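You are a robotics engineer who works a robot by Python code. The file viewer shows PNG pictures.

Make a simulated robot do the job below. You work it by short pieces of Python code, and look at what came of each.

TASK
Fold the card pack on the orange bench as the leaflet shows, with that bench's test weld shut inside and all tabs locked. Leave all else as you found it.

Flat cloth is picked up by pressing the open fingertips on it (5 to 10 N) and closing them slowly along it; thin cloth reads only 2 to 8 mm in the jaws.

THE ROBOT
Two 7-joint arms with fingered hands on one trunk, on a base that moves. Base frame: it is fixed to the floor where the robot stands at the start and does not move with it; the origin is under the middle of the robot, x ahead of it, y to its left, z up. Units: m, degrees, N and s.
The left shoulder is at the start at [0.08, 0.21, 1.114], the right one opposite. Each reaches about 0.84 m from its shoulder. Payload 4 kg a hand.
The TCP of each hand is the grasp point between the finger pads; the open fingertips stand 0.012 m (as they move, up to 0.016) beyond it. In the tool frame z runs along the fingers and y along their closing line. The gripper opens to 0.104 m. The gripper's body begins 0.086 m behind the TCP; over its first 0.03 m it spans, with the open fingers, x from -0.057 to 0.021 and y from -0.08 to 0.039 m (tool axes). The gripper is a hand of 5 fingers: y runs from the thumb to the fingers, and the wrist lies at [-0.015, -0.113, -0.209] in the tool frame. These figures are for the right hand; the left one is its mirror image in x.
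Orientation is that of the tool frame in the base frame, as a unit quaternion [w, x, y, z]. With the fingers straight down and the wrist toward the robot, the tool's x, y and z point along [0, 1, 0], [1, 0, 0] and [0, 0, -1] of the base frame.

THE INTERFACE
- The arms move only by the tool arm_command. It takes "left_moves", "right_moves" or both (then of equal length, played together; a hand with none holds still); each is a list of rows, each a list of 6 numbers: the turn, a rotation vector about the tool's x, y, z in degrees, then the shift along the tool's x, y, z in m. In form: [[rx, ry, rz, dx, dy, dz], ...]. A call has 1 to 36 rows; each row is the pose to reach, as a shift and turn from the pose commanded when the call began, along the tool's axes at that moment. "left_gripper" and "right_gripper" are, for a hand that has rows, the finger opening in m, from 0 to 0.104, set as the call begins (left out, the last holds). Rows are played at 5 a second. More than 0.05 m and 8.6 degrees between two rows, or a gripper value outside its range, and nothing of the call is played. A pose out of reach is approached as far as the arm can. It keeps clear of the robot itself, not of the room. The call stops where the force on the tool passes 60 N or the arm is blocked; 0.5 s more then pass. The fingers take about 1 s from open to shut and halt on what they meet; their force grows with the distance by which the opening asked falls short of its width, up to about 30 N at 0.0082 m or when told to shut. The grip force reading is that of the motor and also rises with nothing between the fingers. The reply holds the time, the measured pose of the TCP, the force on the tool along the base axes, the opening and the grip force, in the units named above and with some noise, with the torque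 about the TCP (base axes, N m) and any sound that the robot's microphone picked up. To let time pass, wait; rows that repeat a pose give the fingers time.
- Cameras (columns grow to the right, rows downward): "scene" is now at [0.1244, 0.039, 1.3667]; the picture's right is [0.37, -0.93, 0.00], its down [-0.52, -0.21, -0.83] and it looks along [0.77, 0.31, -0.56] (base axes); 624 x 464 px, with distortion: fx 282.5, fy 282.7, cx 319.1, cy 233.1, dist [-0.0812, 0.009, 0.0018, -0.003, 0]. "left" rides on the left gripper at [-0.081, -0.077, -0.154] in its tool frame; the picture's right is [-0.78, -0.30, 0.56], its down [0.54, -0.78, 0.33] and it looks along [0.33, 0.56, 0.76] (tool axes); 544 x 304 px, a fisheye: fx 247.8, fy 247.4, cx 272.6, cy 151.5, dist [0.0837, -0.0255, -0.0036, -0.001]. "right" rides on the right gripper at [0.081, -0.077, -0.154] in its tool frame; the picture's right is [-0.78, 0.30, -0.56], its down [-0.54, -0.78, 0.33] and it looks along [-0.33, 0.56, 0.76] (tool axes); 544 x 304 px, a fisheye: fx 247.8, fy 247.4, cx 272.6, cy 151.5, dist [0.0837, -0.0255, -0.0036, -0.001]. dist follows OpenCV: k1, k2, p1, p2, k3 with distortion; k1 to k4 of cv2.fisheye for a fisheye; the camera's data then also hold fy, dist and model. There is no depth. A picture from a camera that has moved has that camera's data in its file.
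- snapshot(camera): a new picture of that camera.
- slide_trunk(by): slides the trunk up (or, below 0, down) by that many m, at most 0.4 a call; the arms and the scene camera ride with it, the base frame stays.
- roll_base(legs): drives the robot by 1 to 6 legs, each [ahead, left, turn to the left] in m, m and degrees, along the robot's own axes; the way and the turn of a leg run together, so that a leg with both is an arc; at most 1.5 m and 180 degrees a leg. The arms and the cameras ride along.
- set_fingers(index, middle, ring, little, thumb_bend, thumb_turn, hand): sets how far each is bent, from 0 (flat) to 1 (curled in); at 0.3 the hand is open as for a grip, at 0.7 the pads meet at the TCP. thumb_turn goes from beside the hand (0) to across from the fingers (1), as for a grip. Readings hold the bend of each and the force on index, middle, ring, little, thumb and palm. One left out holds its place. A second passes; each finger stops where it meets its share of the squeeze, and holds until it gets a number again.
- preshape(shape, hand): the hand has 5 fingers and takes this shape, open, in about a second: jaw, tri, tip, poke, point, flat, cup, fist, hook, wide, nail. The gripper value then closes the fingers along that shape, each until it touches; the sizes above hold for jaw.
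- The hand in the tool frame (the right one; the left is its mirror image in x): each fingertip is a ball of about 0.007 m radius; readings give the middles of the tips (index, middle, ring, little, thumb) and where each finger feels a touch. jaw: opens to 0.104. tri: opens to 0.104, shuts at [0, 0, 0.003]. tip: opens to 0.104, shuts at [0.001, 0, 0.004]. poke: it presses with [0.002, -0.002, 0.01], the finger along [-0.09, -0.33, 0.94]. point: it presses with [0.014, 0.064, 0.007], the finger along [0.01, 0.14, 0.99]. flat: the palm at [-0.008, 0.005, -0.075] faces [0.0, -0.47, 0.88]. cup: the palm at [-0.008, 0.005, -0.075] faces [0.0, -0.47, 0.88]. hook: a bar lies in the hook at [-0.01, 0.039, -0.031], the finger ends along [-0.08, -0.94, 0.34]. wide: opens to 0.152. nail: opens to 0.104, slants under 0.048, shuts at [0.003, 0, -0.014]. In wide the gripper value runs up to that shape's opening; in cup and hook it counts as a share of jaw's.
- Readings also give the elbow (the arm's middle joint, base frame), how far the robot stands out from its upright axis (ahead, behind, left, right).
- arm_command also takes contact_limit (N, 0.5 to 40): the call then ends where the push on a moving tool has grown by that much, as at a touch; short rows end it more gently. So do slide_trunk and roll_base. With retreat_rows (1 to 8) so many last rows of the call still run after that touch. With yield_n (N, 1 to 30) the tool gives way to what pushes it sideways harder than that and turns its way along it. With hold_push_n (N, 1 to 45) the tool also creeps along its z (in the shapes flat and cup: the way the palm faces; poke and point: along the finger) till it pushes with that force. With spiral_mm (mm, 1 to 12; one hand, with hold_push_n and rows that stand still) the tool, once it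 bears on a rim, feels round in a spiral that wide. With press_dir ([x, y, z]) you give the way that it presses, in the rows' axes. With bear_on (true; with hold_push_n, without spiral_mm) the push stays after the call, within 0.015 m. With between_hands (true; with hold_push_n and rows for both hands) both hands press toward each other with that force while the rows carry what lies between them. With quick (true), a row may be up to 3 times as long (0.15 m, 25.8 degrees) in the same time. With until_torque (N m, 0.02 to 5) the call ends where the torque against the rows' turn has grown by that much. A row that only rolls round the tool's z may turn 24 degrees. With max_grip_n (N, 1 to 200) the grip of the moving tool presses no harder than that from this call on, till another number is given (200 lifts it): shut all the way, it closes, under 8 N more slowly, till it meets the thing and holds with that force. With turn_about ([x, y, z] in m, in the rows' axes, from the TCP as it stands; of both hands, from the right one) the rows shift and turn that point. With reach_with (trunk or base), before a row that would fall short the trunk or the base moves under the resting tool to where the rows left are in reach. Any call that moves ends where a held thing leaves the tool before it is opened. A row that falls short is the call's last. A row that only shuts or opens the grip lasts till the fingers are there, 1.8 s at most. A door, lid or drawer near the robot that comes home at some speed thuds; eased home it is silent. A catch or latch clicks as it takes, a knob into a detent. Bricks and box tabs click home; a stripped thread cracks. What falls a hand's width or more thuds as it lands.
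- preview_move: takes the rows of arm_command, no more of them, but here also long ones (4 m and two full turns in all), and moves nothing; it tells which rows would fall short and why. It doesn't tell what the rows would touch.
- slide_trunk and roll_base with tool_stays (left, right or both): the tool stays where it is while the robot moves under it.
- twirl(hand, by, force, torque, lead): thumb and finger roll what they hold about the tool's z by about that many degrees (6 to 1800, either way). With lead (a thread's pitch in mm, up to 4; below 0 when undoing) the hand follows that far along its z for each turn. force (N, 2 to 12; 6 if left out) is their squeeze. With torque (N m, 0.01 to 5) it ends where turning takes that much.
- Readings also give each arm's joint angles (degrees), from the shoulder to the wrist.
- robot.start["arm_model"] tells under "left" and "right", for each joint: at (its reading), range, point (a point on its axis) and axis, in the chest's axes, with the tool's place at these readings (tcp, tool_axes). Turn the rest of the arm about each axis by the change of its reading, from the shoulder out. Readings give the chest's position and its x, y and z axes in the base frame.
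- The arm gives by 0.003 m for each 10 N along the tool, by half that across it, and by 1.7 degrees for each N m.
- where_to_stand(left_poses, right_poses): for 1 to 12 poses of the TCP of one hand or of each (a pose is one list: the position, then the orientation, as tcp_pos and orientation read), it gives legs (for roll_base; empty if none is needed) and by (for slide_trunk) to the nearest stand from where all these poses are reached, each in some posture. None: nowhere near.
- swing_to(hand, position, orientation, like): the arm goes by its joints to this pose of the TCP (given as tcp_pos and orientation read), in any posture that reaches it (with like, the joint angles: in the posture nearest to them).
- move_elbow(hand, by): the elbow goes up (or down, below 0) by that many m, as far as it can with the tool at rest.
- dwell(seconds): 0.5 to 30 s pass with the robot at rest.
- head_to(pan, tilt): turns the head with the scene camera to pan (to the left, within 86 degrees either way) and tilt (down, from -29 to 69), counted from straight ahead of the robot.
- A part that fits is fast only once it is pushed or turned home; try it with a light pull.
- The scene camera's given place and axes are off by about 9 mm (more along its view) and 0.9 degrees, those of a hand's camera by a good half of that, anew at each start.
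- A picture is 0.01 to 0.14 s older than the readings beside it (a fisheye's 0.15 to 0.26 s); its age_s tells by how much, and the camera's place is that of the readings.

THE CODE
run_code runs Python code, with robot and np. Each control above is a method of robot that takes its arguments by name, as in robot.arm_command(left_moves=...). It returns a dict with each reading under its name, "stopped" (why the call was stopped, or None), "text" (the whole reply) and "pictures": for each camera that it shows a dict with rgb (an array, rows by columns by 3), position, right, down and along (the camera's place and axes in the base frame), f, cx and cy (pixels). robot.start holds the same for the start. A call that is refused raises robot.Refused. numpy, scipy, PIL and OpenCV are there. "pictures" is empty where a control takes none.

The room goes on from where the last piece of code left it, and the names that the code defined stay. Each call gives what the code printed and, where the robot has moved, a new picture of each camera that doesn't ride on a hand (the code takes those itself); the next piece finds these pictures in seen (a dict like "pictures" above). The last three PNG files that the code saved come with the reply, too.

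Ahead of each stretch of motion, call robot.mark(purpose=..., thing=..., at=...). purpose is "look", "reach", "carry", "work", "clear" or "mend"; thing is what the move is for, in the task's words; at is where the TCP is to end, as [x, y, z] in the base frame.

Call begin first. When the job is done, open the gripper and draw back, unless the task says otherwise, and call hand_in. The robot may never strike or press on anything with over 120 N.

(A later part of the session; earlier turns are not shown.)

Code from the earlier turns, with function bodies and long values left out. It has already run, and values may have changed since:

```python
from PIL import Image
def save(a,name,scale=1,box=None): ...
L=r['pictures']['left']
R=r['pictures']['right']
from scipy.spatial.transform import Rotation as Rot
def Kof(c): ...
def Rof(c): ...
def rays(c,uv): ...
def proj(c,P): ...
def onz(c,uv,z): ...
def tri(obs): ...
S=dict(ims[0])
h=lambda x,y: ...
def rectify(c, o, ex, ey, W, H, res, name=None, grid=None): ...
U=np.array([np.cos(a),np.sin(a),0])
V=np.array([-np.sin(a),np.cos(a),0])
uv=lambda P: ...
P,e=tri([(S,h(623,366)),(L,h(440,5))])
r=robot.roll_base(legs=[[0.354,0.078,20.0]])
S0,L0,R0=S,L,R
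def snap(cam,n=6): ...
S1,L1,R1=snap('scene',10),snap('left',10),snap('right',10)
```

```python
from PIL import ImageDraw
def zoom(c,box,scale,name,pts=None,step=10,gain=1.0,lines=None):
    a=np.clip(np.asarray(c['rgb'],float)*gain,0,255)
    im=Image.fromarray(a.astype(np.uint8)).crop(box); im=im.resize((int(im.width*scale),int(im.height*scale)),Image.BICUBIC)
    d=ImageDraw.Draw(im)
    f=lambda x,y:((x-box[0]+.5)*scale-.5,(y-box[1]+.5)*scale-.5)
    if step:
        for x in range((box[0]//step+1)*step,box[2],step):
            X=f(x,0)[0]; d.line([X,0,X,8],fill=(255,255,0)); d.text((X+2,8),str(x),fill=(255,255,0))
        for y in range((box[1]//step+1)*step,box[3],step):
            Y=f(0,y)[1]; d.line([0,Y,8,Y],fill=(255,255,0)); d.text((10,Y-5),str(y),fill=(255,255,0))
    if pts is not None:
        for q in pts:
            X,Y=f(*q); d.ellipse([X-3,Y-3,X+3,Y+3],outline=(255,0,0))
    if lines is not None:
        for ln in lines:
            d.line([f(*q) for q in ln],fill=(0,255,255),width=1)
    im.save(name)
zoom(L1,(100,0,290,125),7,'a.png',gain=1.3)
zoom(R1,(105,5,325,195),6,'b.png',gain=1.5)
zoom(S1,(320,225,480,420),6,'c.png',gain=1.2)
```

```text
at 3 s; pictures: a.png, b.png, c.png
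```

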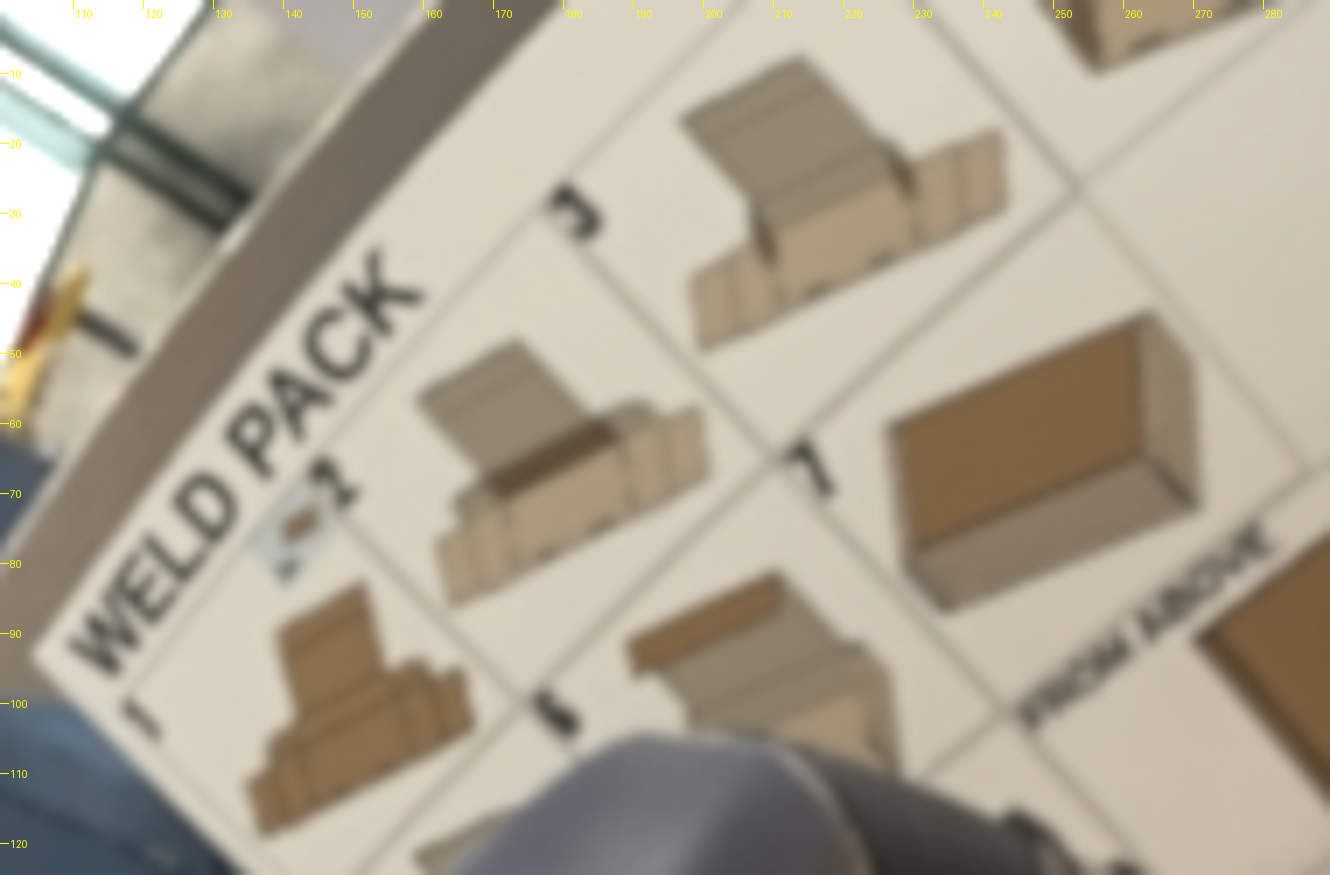

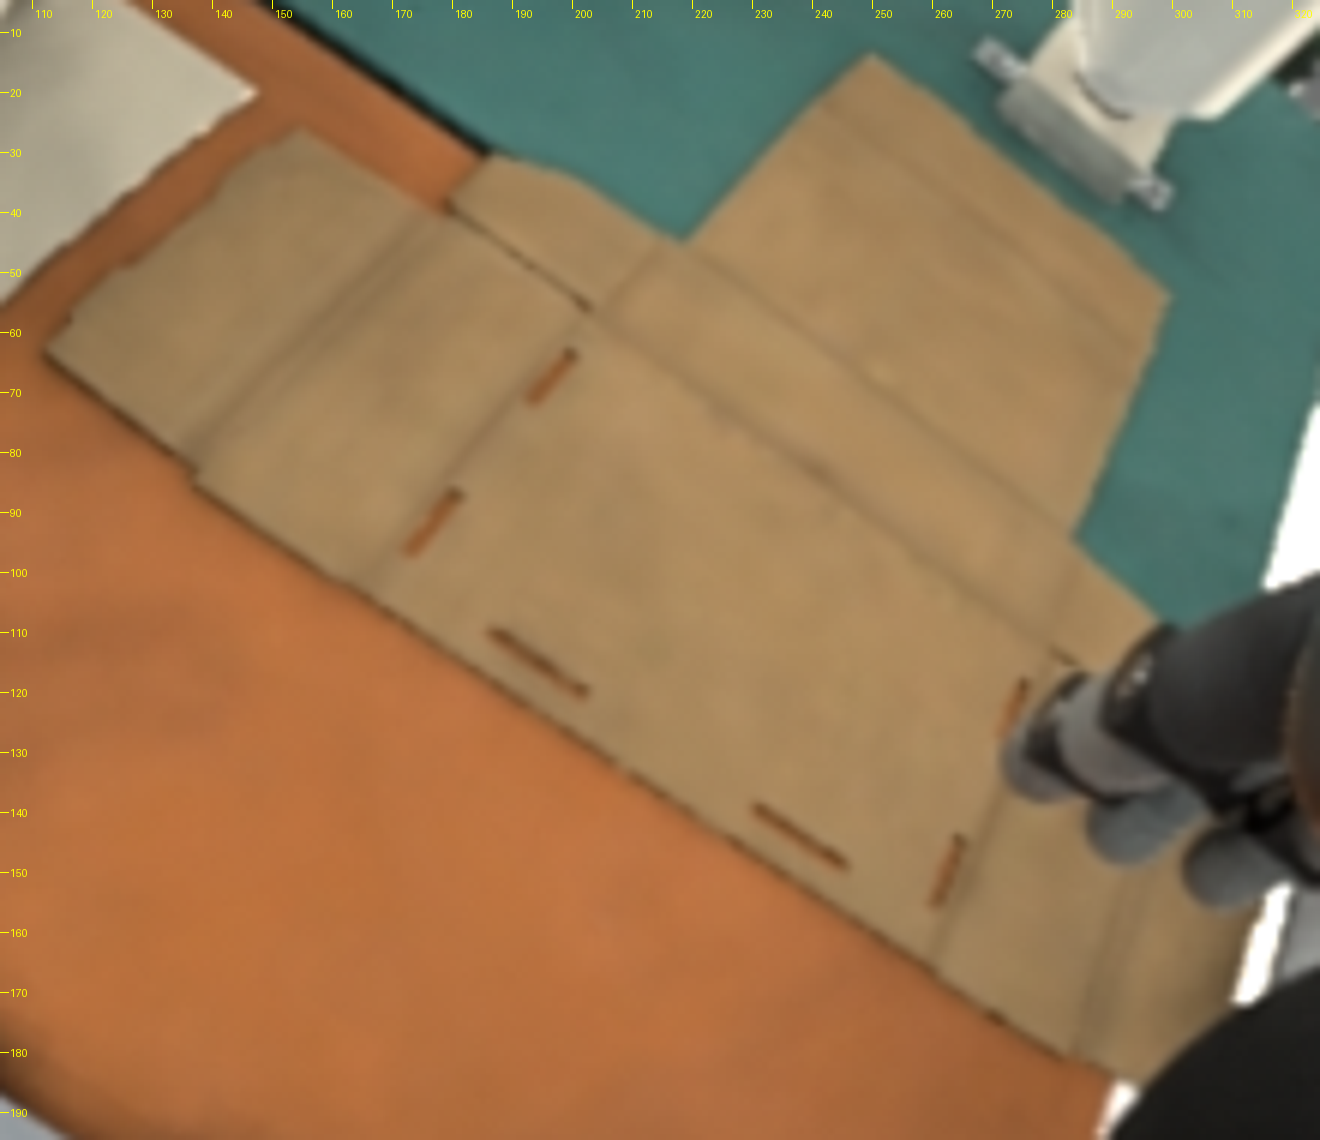

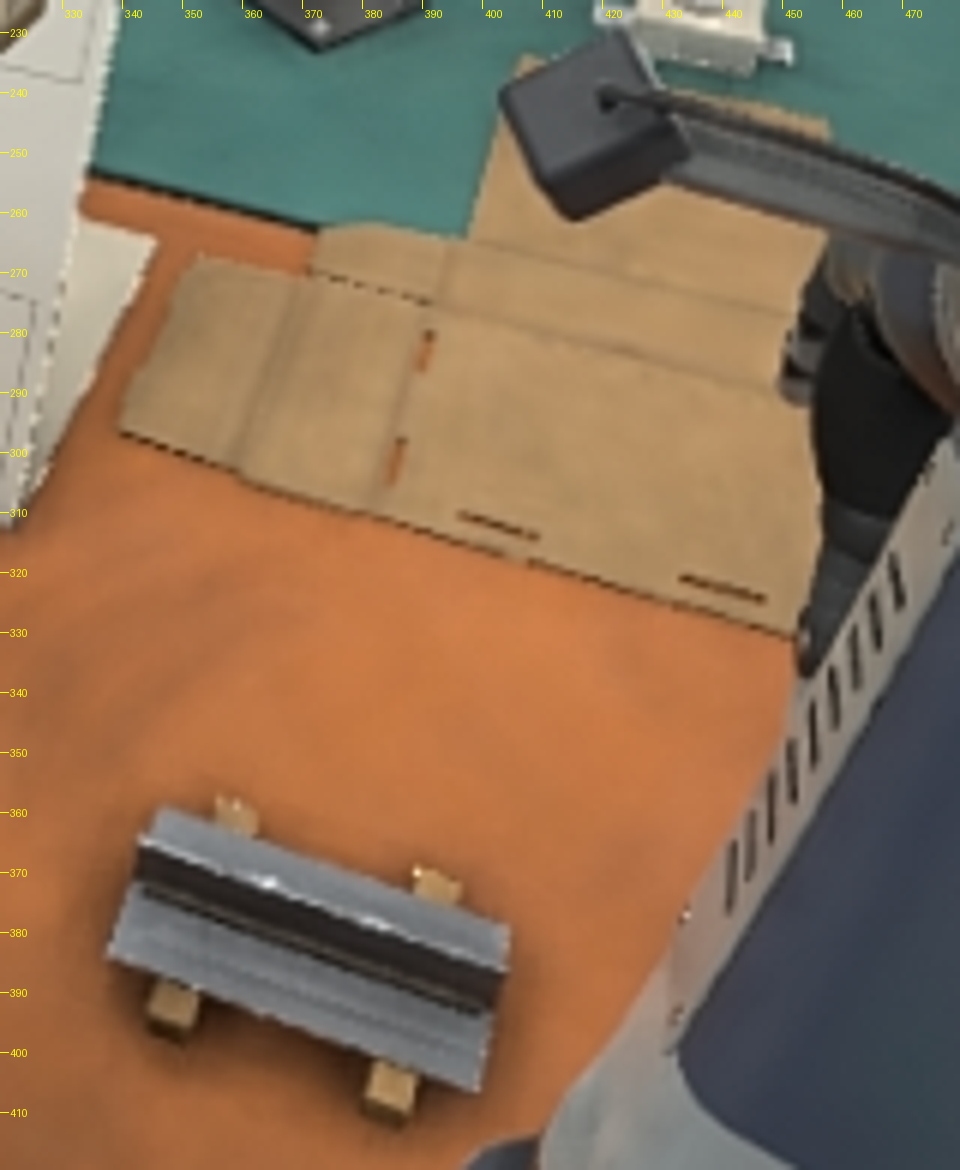

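```python
zoom(R1,(40,155,175,275),8,'a.png',gain=1.5)
zoom(L1,(300,0,544,125),5.5,'b.png',gain=1.4)
zoom(S0,(255,175,400,315),8,'c.png',gain=1.2)
```

```text
at 3 s; pictures: a.png, b.png, c.png
```

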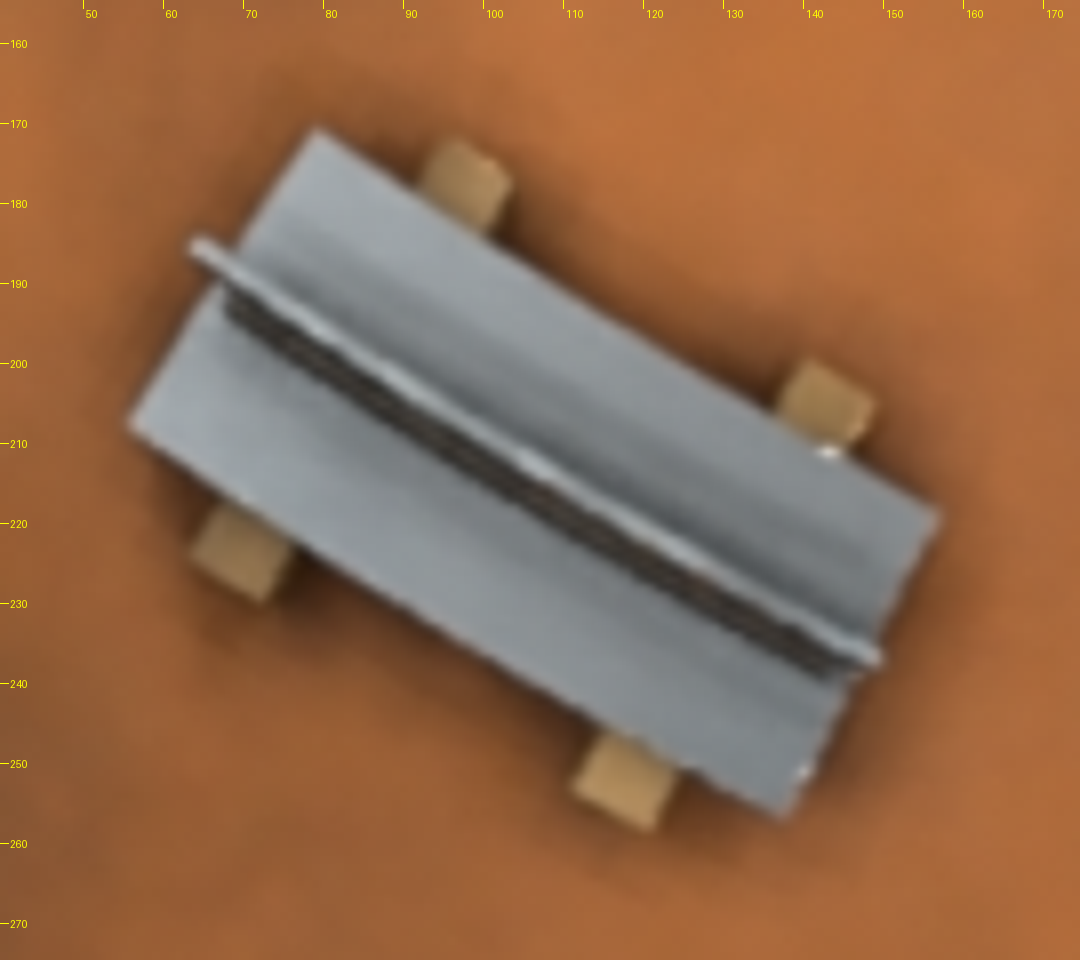

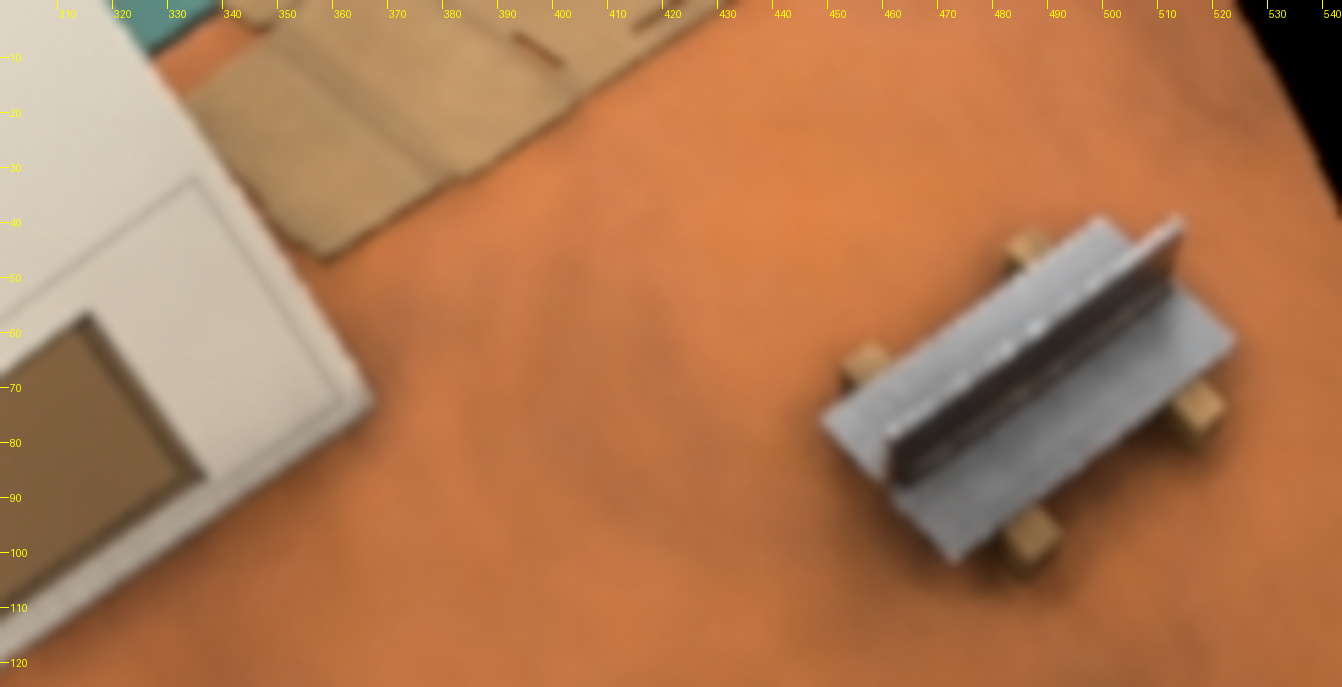

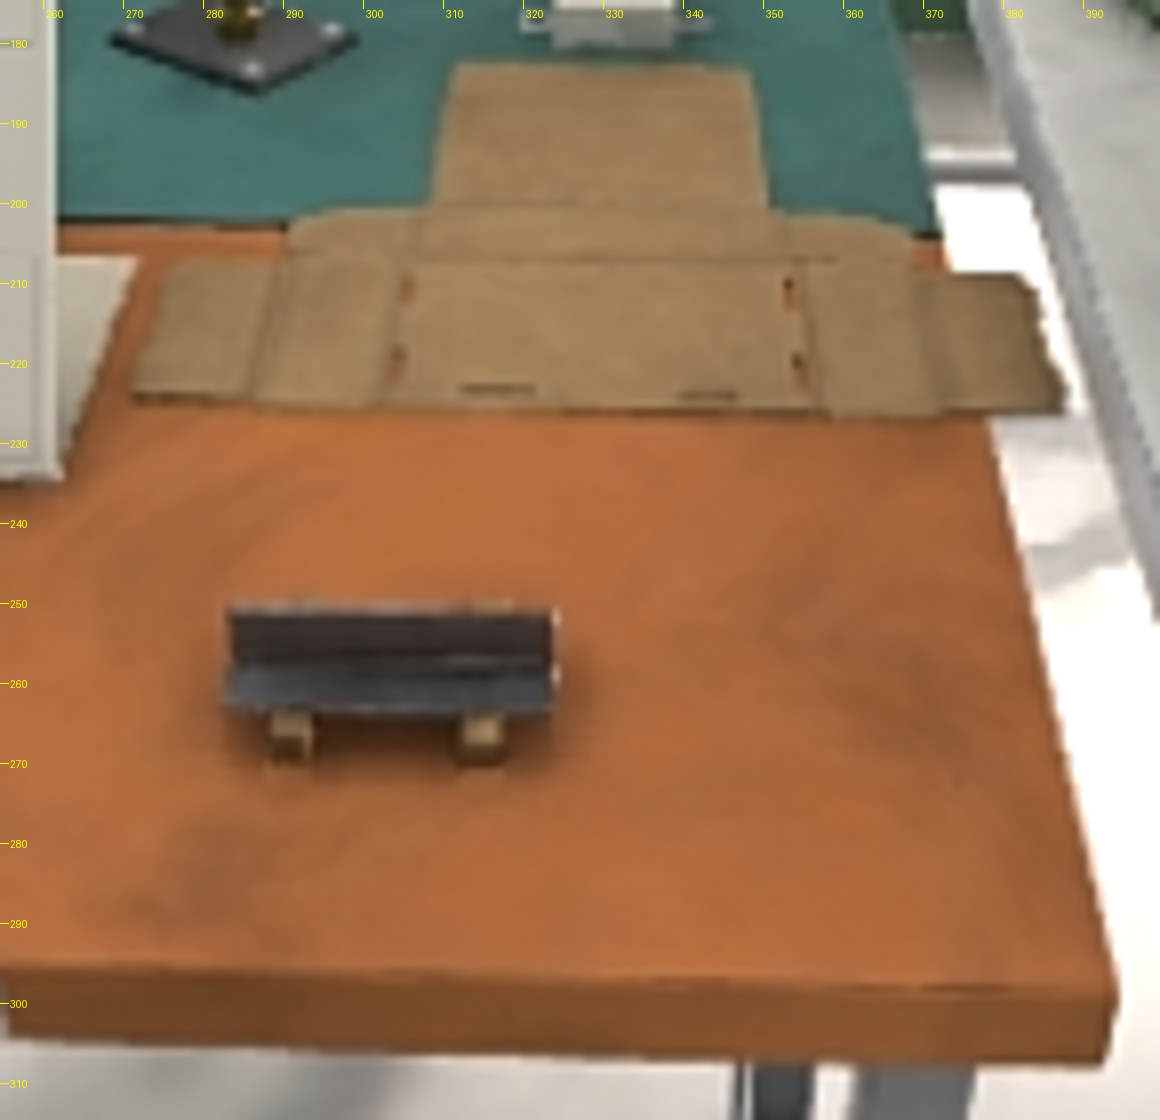

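```python
from scipy.optimize import least_squares
def Z(box,s): return lambda X,Y:((X+.5)/s-.5+box[0],(Y+.5)/s-.5+box[1])
r1w=Z((40,155),8); l1=Z((300,0),5.5); s0=Z((255,175),8); r1b=Z((105,5),6); s1b=Z((320,225),6); l0=Z((130,0),6); s1l=Z((185,155),7); l1l=Z((100,0),7); s0l=Z((140,140),7); q=Z((0,0),2.5)
views={'S0':(S0,'scene'),'L0':(L0,'left'),'R0':(R0,'right'),'S1':(S1,'scene'),'L1':(L1,'left'),'R1':(R1,'right')}
obs={
'wBL':{'R1':r1w(317,126),'L1':l1(820,418),'S1':s1b(159,806),'L0':l0(778,457)},
'wFL':{'R1':r1w(126,425),'L1':l1(953,563),'S1':s1b(107,953),'S0':s0(224,707),'L0':l0(848,510)},
'wBR':{'R1':r1w(942,514),'L1':l1(1101,214),'S1':s1b(511,928)},
'wFR':{'R1':r1w(785,823),'L1':l1(1240,339),'S1':s1b(479,1091),'S0':s0(553,712),'L0':l0(1062,263),'R0':h(229,16)},
'ribL':{'R1':r1w(193,244),'L1':l1(886,436),'S1':s1b(137,840),'S0':s0(229,609)},
'ribR':{'R1':r1w(880,660),'L1':l1(1183,218),'S1':s1b(507,969),'S0':s0(557,612),'L0':l0(978,202)},
'blkL':{'R1':r1w(225,578),'L1':l1(1043,548),'S1':s1b(170,1022),'S0':s0(288,737)},
'blkR':{'R1':r1w(612,809),'L1':l1(1213,418),'S1':s1b(388,1103),'S0':s0(482,742)},
'wingLF':{'R1':r1b(42,352),'L1':l1(325,260),'S1':s1b(119,430),'S0':s0(132,397),'L0':l0(515,478)},
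'slotLF':{'R1':r1b(433,523),'L1':l1(540,50),'S1':s1b(396,462),'S0':s0(397,365),'L0':l0(642,277)},
'slotLB':{'R1':r1b(552,378),'S1':s1b(426,351),'S0':s0(406,291),'L0':l0(585,247)},
'slotFL':{'R1':r1b(539,662),'S1':s1b(498,525),'S0':s0(497,389),'L0':l0(726,217)},
'slotFR':{'R1':r1b(801,836),'S1':s1b(723,588),'S0':s0(707,396),'L0':l0(843,74)},
'slotRF':{'R1':r1b(947,872),'S0':s0(800,370)},
'lidL0':{'R1':r1b(683,243),'S1':s1b(467,240),'S0':s0(429,208),'L0':l0(528,210)},
'lidR0':{'R1':r1b(1070,539),'S0':s0(769,213)},
'lidL':{'R1':r1b(868,52),'S1':s1b(521,56),'S0':s0(455,64),'L0':l0(443,158)},
'lidR':{'R1':r1b(1172,294),'S1':s1b(828,120),'S0':s0(749,70)},
'leafbase':{'R1':r1b(259,92),'S1':s1b(158,239),'S0':s0(139,257),'L0':l0(413,438)},
'leafBR':{'R1':q(190,207),'L1':l1(376,403),'S1':s1l(962,1103),'S0':s0(64,479),'L0':l0(542,572)},
'leafTL':{'L1':l1l(31,658),'S1':s1l(129,77),'S0':s0l(26,37),'L0':h(122,312)},
'leafTR':{'S1':s1l(1135,248),'S0':s0l(857,33),'L0':l0(17,178)},
'fa':{'L1':l1(88,311),'S1':s1l(846,843),'S0':s0l(733,496),'R1':q(158,42),'L0':l0(323,570)},
'fb':{'L1':l1(208,479),'S1':s1l(813,1024),'S0':s0l(732,635),'R1':q(126,140)},
'x3':{'L1':l1l(1078,189),'S1':s1l(772,523),'S0':s0l(629,281),'L0':l0(68,527)},
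'cornerTop':{'S0':s0(1117,986),'L0':h(803,8),'R0':h(384,181)},
'cornerBot':{'S0':s0(1103,1065),'R0':h(372,202)},
'label':{'S0':h(510,597),'L0':h(584,277)},
}
CAL={k:np.zeros(6) for k in('scene','left','right')}
def corr(c,cam,cal=None):
    x=(cal or CAL)[cam]; R_=Rof(c); R2=R_@Rot.from_rotvec(x[:3]).as_matrix()
    d=dict(c); d['position']=np.array(c['position'])+R_@x[3:]; d['right'],d['down'],d['along']=R2.T; return d
def bundle(obs,views,flat,known={}):
    names=list(obs); P0=np.array([tri([(corr(views[v][0],views[v][1]),p) for v,p in obs[n].items()])[0] if len(obs[n])>1 else known[n][0] for n in names])
    def res(x):
        cal={k:x[i*6:i*6+6] for i,k in enumerate(('scene','left','right'))}; P=x[19:].reshape(-1,3); out=[]
        for v,(c,cam) in views.items():
            idx=[i for i,n in enumerate(names) if v in obs[n]]
            if idx: out.append(((proj(corr(c,cam,cal),P[idx])-np.array([obs[names[i]][v] for i in idx]))/0.5).ravel())
        for k,s in (('scene',1),('left',.6),('right',.6)):
            out.append(cal[k][:3]/(np.radians(0.55)*s)); out.append(cal[k][3:]/(np.array([.004,.004,.007])*s))
        out.append(np.array([(P[names.index(n),2]-x[18])/0.0005 for n in flat]))
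        for n,(p,sg) in known.items(): out.append((P[names.index(n)]-p)/sg)
        return np.concatenate(out)
    x0=np.r_[CAL['scene'],CAL['left'],CAL['right'],0.81,P0.ravel()]
    s=least_squares(res,x0,loss='soft_l1',x_scale=0.01)
    x=s.x; cal={k:x[i*6:i*6+6] for i,k in enumerate(('scene','left','right'))}
    return cal,x[18],dict(zip(names,x[19:].reshape(-1,3))),s
flat=['slotLF','slotLB','slotFL','slotFR','slotRF']
cal,zb,PT,s=bundle(obs,views,flat)
print({k:(np.degrees(v[:3]),v[3:]) for k,v in cal.items()},zb,np.sqrt(np.mean(s.fun**2)))
print('sd z',np.sqrt(np.linalg.inv(s.jac.T@s.jac)[18,18]))
CAL=cal
a=np.radians(20); U=np.array([np.cos(a),np.sin(a),0]); V=np.array([-np.sin(a),np.cos(a),0])
for n,P in PT.items():
    print(n,np.round([P@U,P@V,P[2]],4),{v:np.round(proj(corr(*views[v]),P)[0]-p,1).tolist() for v,p in obs[n].items()})
```

```text
{'scene': (array([-0.518 , -0.2238,  0.0479]), array([0.0004, 0.0115, 0.0031])), 'left': (array([-0.0744, -0.3322, -0.0462]), array([-0.0025,  0.0016, -0.0015])), 'right': (array([-0.2887,  0.1973,  0.0857]), array([ 0.0021, -0.0003,  0.0023]))} 0.806826765129581 1.0275797024633184
sd z 0.00405681431947254
wBL [0.7978 0.1219 0.8187] {'R1': [0.1, 0.2], 'L1': [0.1, 0.1], 'S1': [0.4, -0.2], 'L0': [-0.9, 0.7]}
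wFL [0.7418 0.1223 0.8188] {'R1': [-0.0, 0.0], 'L1': [0.0, -0.8], 'S1': [-0.2, 0.0], 'S0': [-0.1, -0.1], 'L0': [0.4, 0.7]}
wBR [0.7972 0.0024 0.819 ] {'R1': [0.1, -0.0], 'L1': [0.2, 0.3], 'S1': [-0.0, -0.4]}
wFR [0.7411 0.0028 0.8196] {'R1': [0.1, -0.1], 'L1': [-0.0, -0.2], 'S1': [0.1, 0.2], 'S0': [0.2, 0.1], 'L0': [-0.5, -0.3], 'R0': [-1.4, 0.4]}
ribL [0.7697 0.1224 0.8416] {'R1': [0.0, -0.3], 'L1': [0.5, 0.3], 'S1': [0.1, -0.1], 'S0': [0.0, -0.1]}
ribR [0.769  0.0032 0.8435] {'R1': [-0.1, 0.2], 'L1': [-0.2, 0.0], 'S1': [0.3, -0.1], 'S0': [-0.2, 0.0], 'L0': [0.1, -0.0]}
blkL [0.7307 0.0976 0.8141] {'R1': [0.1, -0.1], 'L1': [0.4, 0.1], 'S1': [-0.3, -0.2], 'S0': [0.1, 0.1]}
blkR [0.7302 0.0278 0.815 ] {'R1': [-0.1, -0.0], 'L1': [-0.1, -0.1], 'S1': [-0.0, 0.2], 'S0': [0.2, -0.1]}
wingLF [0.9656 0.1949 0.8065] {'R1': [0.0, -0.3], 'L1': [0.5, 0.1], 'S1': [-0.3, -0.1], 'S0': [0.4, -0.4], 'L0': [0.3, 0.5]}
slotLF [0.9914 0.0789 0.8069] {'R1': [0.1, -0.2], 'L1': [-0.0, 0.4], 'S1': [-0.0, -0.1], 'S0': [0.2, 0.1], 'L0': [0.4, -0.0]}
slotLB [1.0609 0.0792 0.8068] {'R1': [-0.0, -0.2], 'S1': [-0.1, 0.2], 'S0': [0.4, -0.3], 'L0': [0.2, 0.1]}
slotFL [0.9726 0.0326 0.8067] {'R1': [-0.2, -0.0], 'S1': [0.0, 0.1], 'S0': [0.2, 0.2], 'L0': [-0.6, -0.8]}
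slotFR [ 0.973  -0.0573  0.8067] {'R1': [0.1, 0.2], 'S1': [0.1, 0.1], 'S0': [-0.9, -0.3], 'L0': [-0.3, -0.0]}
slotRF [ 0.9919 -0.103   0.8069] {'R1': [0.1, -0.1], 'S0': [-0.0, 0.3]}
lidL0 [1.1436 0.075  0.8089] {'R1': [0.0, 0.1], 'S1': [-0.3, -0.1], 'S0': [0.1, -0.6], 'L0': [0.4, 0.1]}
lidR0 [ 1.1484 -0.0986  0.8041] {'R1': [-0.1, -0.0], 'S0': [0.1, -0.1]}
lidL [1.3093 0.0712 0.8108] {'R1': [0.3, 0.2], 'S1': [-0.1, 0.3], 'S0': [0.1, -0.2], 'L0': [-0.7, 0.3]}
lidR [ 1.3285 -0.0983  0.8008] {'R1': [-0.1, -0.0], 'S1': [-0.0, 0.1], 'S0': [0.2, -0.2]}
leafbase [1.0933 0.2159 0.8029] {'R1': [-0.0, -0.3], 'S1': [0.4, 0.4], 'S0': [-0.1, 0.1], 'L0': [-0.2, 0.1]}
leafBR [0.9028 0.2163 0.8035] {'R1': [-0.1, -0.2], 'L1': [-0.2, 0.1], 'S1': [0.5, 0.3], 'S0': [-0.5, 0.0], 'L0': [0.3, -0.5]}
leafTL [1.0495 0.6363 1.0682] {'L1': [0.0, -0.1], 'S1': [-0.4, -0.3], 'S0': [-0.7, 0.5], 'L0': [0.8, -4.0]}
leafTR [1.063  0.2193 1.0598] {'S1': [0.1, -0.0], 'S0': [0.2, 0.8], 'L0': [-0.6, 0.0]}
fa [0.9386 0.2759 0.8756] {'L1': [0.3, 0.5], 'S1': [0.1, 0.2], 'S0': [-0.0, 0.1], 'R1': [0.1, -0.2], 'L0': [-0.8, -0.2]}
fb [0.9064 0.2763 0.8169] {'L1': [-0.3, -0.1], 'S1': [-0.0, -0.2], 'S0': [0.2, 0.0], 'R1': [-0.1, 0.3]}
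x3 [0.9922 0.3265 0.9648] {'L1': [-0.1, 0.2], 'S1': [-0.2, 0.1], 'S0': [0.2, -0.2], 'L0': [0.2, -0.5]}
cornerTop [ 0.6379 -0.1844  0.7941] {'S0': [-0.2, 0.4], 'L0': [-4.9, -0.7], 'R0': [0.0, 0.5]}
cornerBot [ 0.6356 -0.184   0.7603] {'S0': [-0.5, -0.2], 'R0': [0.2, 0.3]}
label [0.6254 0.1809 0.7952] {'S0': [-0.0, 0.1], 'L0': [-0.0, -0.0]}
at 3 s; pictures: none, as the robot has not moved
```

```python
RB=np.array([U,V,[0,0,1]]).T   # bench frame -> base frame
def W(p): return np.asarray(p,float)@RB.T
def Bf(p): return np.asarray(p,float)@RB
def top(c,u0,u1,v0,v1,z,res,name,gain=1.4,step=0.02,lines=None):
    Wd=int((v1-v0)/res);H=int((u1-u0)/res)
    im=rectify(c,W([u1,v1,z]),-V,-U,Wd,H,res)
    im=Image.fromarray(np.clip(im*gain,0,255).astype(np.uint8)); d=ImageDraw.Draw(im)
    for v in np.arange(np.ceil(v0/step)*step,v1,step):
        X=(v1-v)/res; d.line([X,0,X,10],fill=(255,255,0)); d.text((X+2,10),'%.2f'%v,fill=(255,255,0))
    for u in np.arange(np.ceil(u0/step)*step,u1,step):
        Y=(u1-u)/res; d.line([0,Y,10,Y],fill=(255,255,0)); d.text((12,Y-5),'%.2f'%u,fill=(255,255,0))
    if lines is not None:
        for ln in lines: d.line([((v1-p[1])/res,(u1-p[0])/res) for p in ln],fill=(0,255,255))
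    im.save(name)
top(corr(R1,'right'),0.94,1.36,-0.26,0.24,0.8068,0.0004,'a.png',1.5)
top(corr(S1,'scene'),0.6,1.4,-0.4,0.4,0.8068,0.0008,'b.png',1.1,0.05)
```

```text
at 3 s; pictures: a.png, b.png
```

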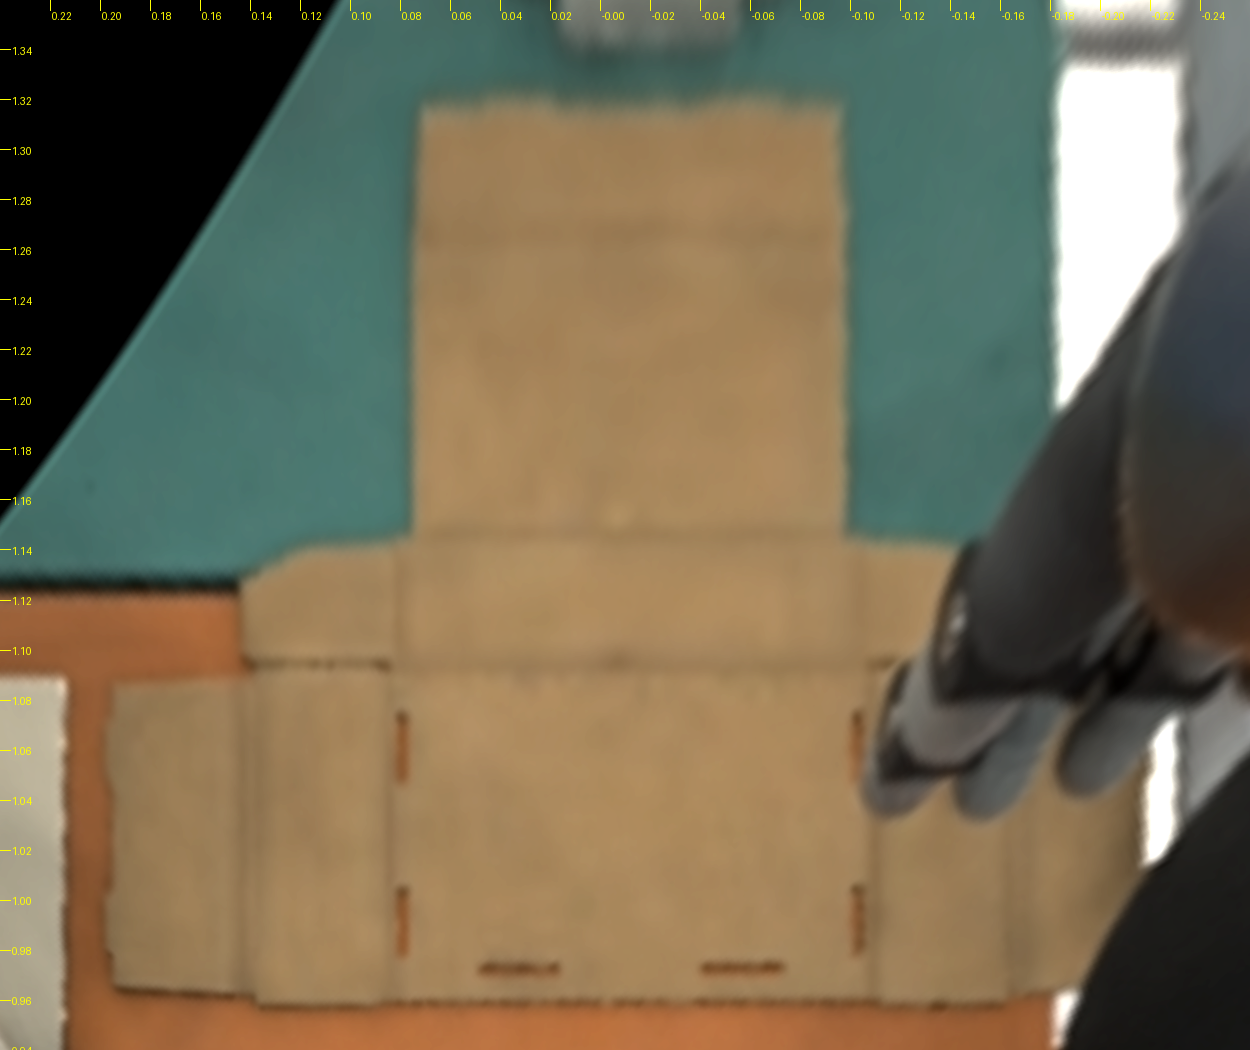

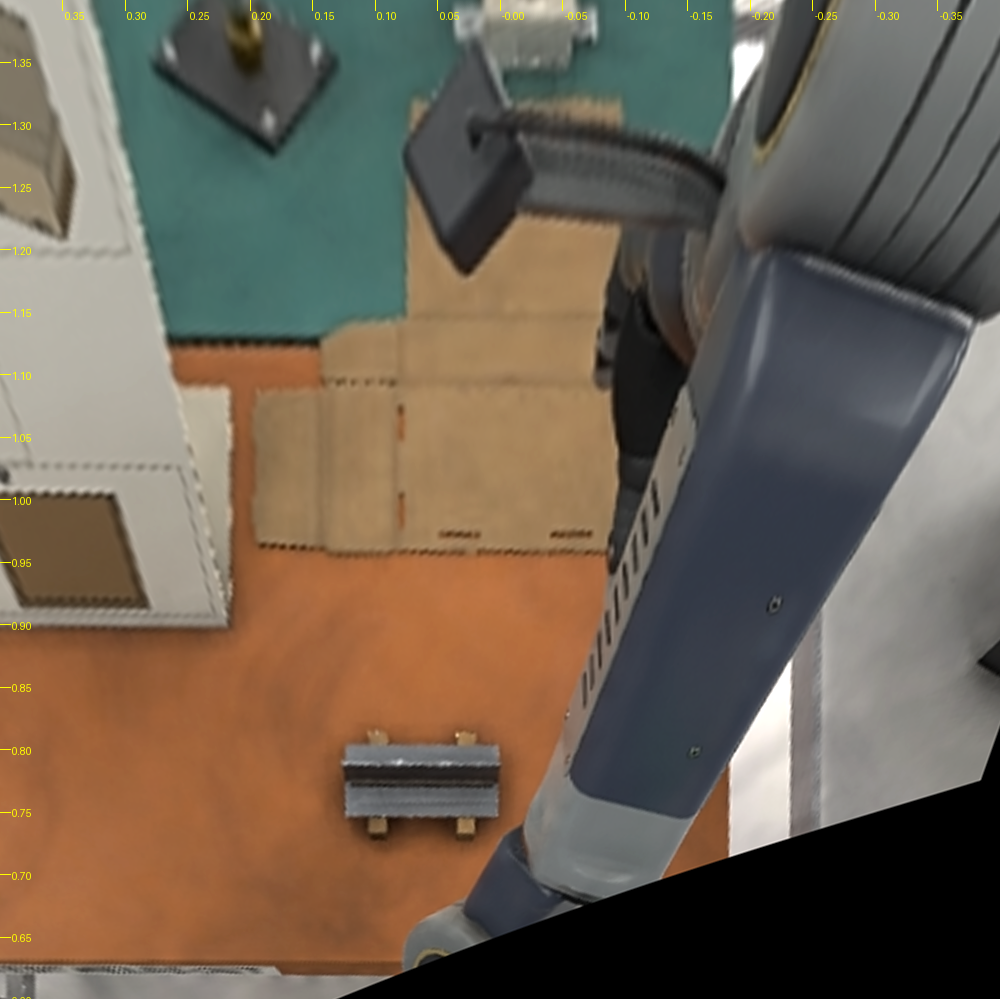

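```python
zoom(S1,(330,140,530,280),6,'a.png',gain=1.1)
zoom(S0,(250,130,450,300),6,'b.png',gain=1.1)
zoom(R1,(240,0,400,304),4,'c.png',gain=1.2)
```

```text
at 3 s; pictures: a.png, b.png, c.png
```

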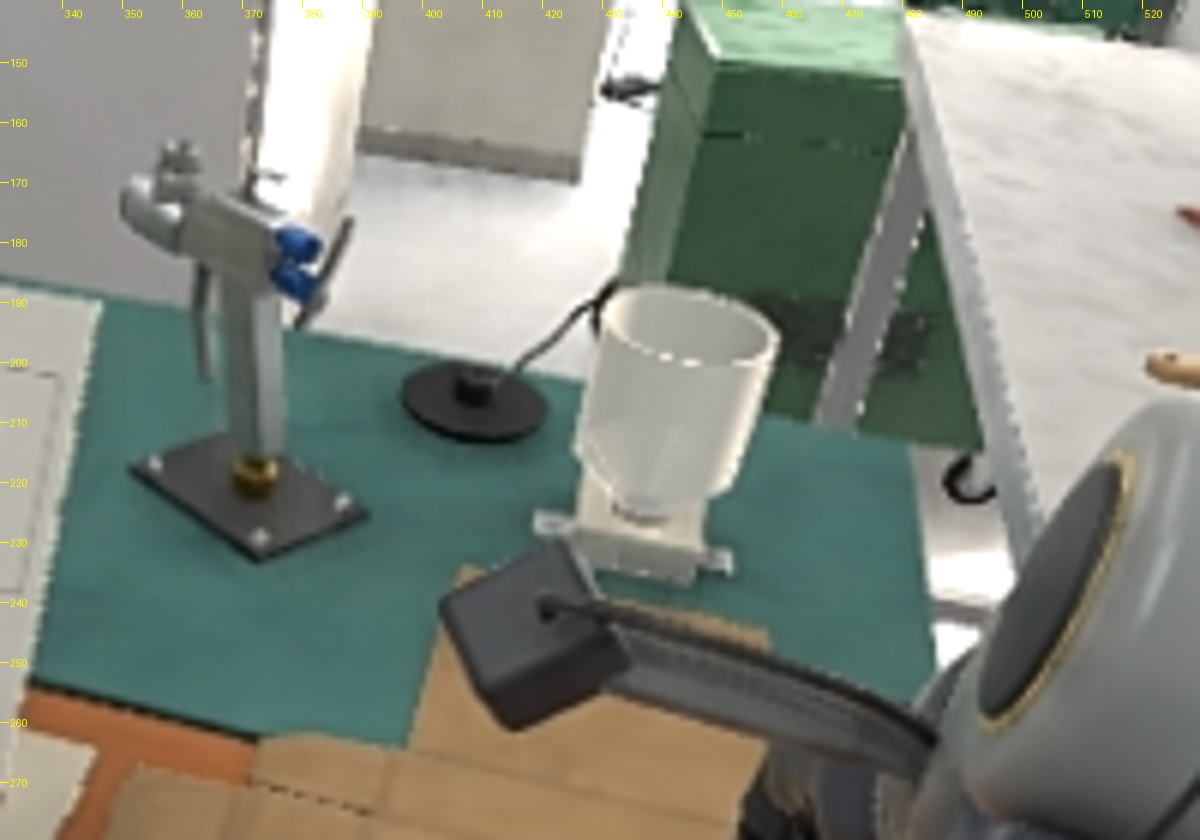

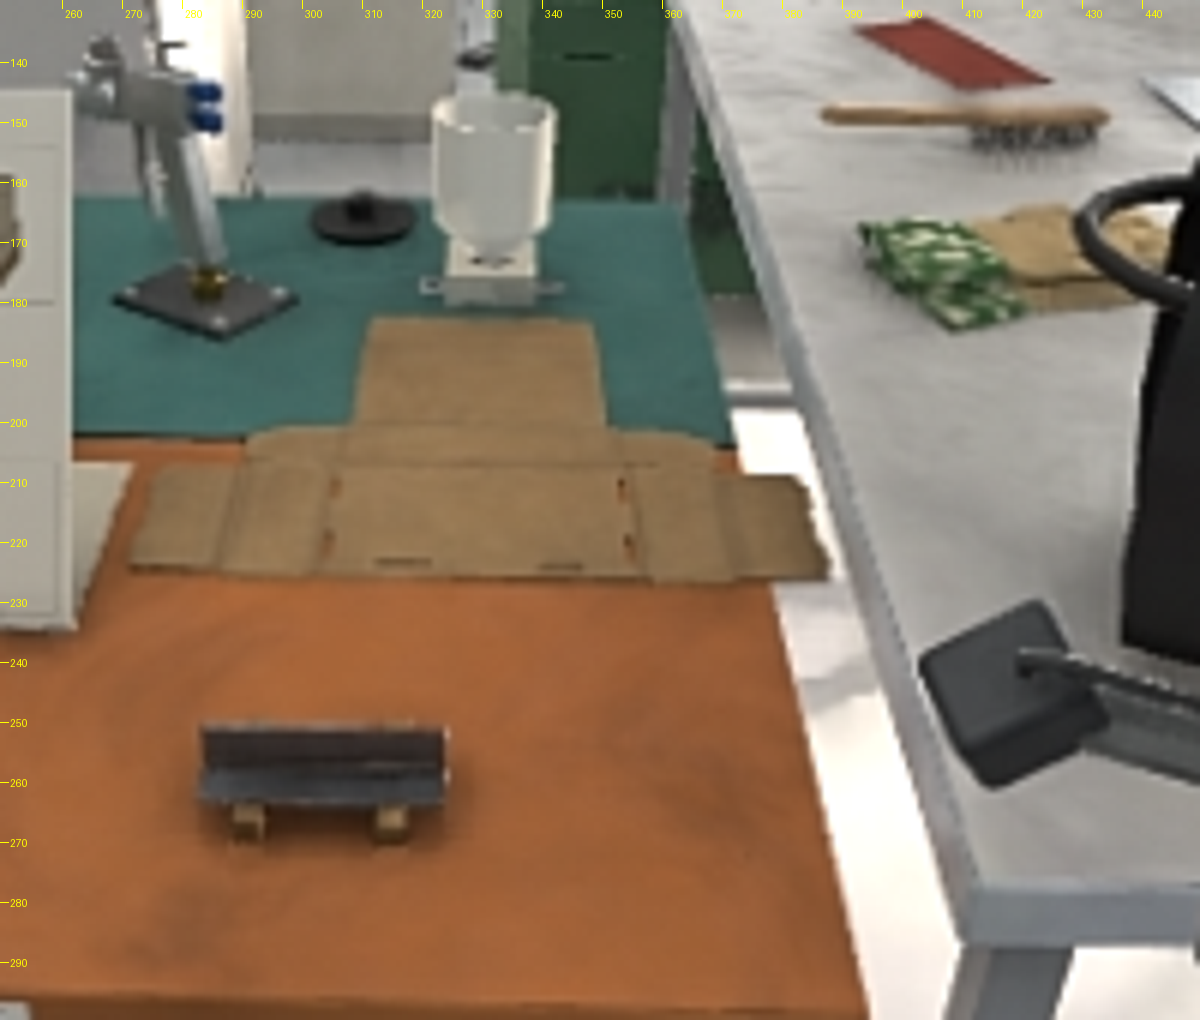

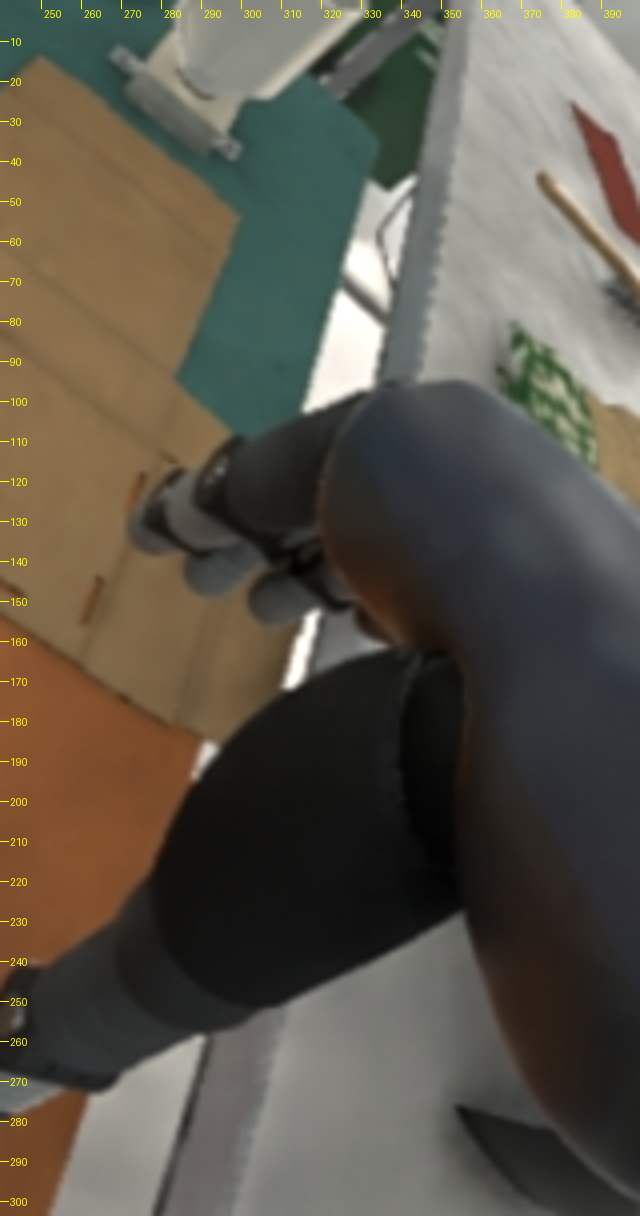

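```python
za=Z((330,140),6); zb_=Z((250,130),6); zc=Z((240,0),4)
cS0,cS1,cR1,cR0,cL0,cL1=corr(S0,'scene'),corr(S1,'scene'),corr(R1,'right'),corr(R0,'right'),corr(L0,'left'),corr(L1,'left')
def T(n,o):
    P,e=tri(o); print(n,Bf(P).round(4),[x.tolist() for x in e])
T('green far corner',[(cS1,za(910,447)),(cS0,zb_(686,207)),(cR1,zc(381,143))])
T('screw front',[(cS1,za(260,538)),(cS0,zb_(219,322)),(cL0,l0(340,293))])
T('cup tab R',[(cS1,za(718,562)),(cS0,zb_(551,288)),(cR1,zc(228,150))])
T('cup tab L',[(cS1,za(553,522)),(cS0,zb_(431,287)),(cR1,zc(124,58))])
T('brush end',[(cS1,za(1147,365)),(cS0,zb_(822,116)),(cR1,zc(538,173))])
T('red',[(cS1,za(1175,210)),(cS0,zb_(853,31)),(cR1,zc(571,100))])
T('glove',[(cS0,zb_(858,224)),(cR1,zc(513,320))])
T('helmet',[(cS0,zb_(1122,643)),(cR1,zc(455,1106)),(cR0,h(567,65))])
T('grey corner',[(cS0,zb_(975,885)),(cR0,h(455,143))])
T('grey corner low',[(cS0,zb_(963,945)),(cR0,h(442,163))])
for z in (0.80,0.75,0.7):
    print(z,Bf(onz(cS0,[zb_(731,405),zb_(740,455),zb_(100,438)],z)),Bf(onz(cR1,[zc(305,400),r1b(400,88)],z)),Bf(onz(cS1,[za(150,712),za(935,660)],z)))
for z in (0.80,0.85,0.9):
    print(z,Bf(onz(cR1,[zc(430,380),zc(275,1100)],z)),Bf(onz(cS0,[zb_(975,885),zb_(830,440)],z)))
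```

```text
green far corner [ 1.6025 -0.1973  0.7902] [[0.4, -0.1], [-0.1, -0.1], [-0.4, 0.1]]
screw front [1.2824 0.1816 0.8181] [[0.0, 0.5], [0.4, -0.2], [-0.5, 0.3]]
cup tab R [ 1.3762 -0.0681  0.8071] [[-0.3, 0.2], [0.2, -0.0], [0.3, -0.2]]
cup tab L [1.4025 0.0273 0.7953] [[-0.6, 0.1], [0.3, -0.1], [0.3, 0.1]]
brush end [ 1.5952 -0.3103  0.8809] [[-0.4, -0.1], [0.1, -0.3], [-0.2, 0.5]]
red [ 1.9746 -0.4099  0.8539] [[0.0, 0.1], [-0.0, -0.5], [-0.4, 0.4]]
glove [ 1.3721 -0.3021  0.8665] [[-0.0, 0.1], [0.2, -0.1]]
helmet [ 0.8381 -0.3436  0.8544] [[-0.3, -0.3], [0.1, 0.0], [0.0, 0.6]]
grey corner [ 0.6577 -0.2253  0.8527] [[-0.2, -0.1], [0.2, 0.2]]
grey corner low [ 0.6886 -0.2393  0.7855] [[-0.3, -0.2], [0.3, 0.4]]
0.8 [[ 1.1954 -0.1891  0.8   ]
 [ 1.1234 -0.1866  0.8   ]
 [ 1.1327  0.2462  0.8   ]] [[ 1.2161 -0.1869  0.8   ]
 [ 1.1347  0.1861  0.8   ]] [[ 1.135   0.2025  0.8   ]
 [ 1.3363 -0.1874  0.8   ]]
0.75 [[ 1.2916 -0.2055  0.75  ]
 [ 1.2132 -0.2028  0.75  ]
 [ 1.2233  0.269   0.75  ]] [[ 1.2815 -0.2177  0.75  ]
 [ 1.1888  0.207   0.75  ]] [[ 1.194   0.216   0.75  ]
 [ 1.4135 -0.209   0.75  ]]
0.7 [[ 1.3878 -0.222   0.7   ]
 [ 1.3029 -0.219   0.7   ]
 [ 1.3139  0.2917  0.7   ]] [[ 1.347  -0.2485  0.7   ]
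 [ 1.243   0.228   0.7   ]] [[ 1.2531  0.2295  0.7   ]
 [ 1.4906 -0.2306  0.7   ]]
0.8 [[ 1.3356 -0.2877  0.8   ]
 [ 0.8221 -0.2818  0.8   ]] [[ 0.7131 -0.2487  0.8   ]
 [ 1.1469 -0.2511  0.8   ]]
0.85 [[ 1.2536 -0.243   0.85  ]
 [ 0.8113 -0.2379  0.85  ]] [[ 0.6603 -0.2269  0.85  ]
 [ 1.055  -0.2291  0.85  ]]
0.9 [[ 1.1716 -0.1982  0.9   ]
 [ 0.8005 -0.194   0.9   ]] [[ 0.6074 -0.2051  0.9   ]
 [ 0.9632 -0.207   0.9   ]]
at 3 s; pictures: none, as the robot has not moved
```

```python
zoom(R1,(215,225,285,295),12,'a.png',gain=2.0)
zoom(L1,(265,230,335,300),12,'b.png',gain=1.6)
zoom(L0,(205,95,285,170),11,'c.png',gain=1.6)
```

```text
at 3 s; pictures: a.png, b.png, c.png
```

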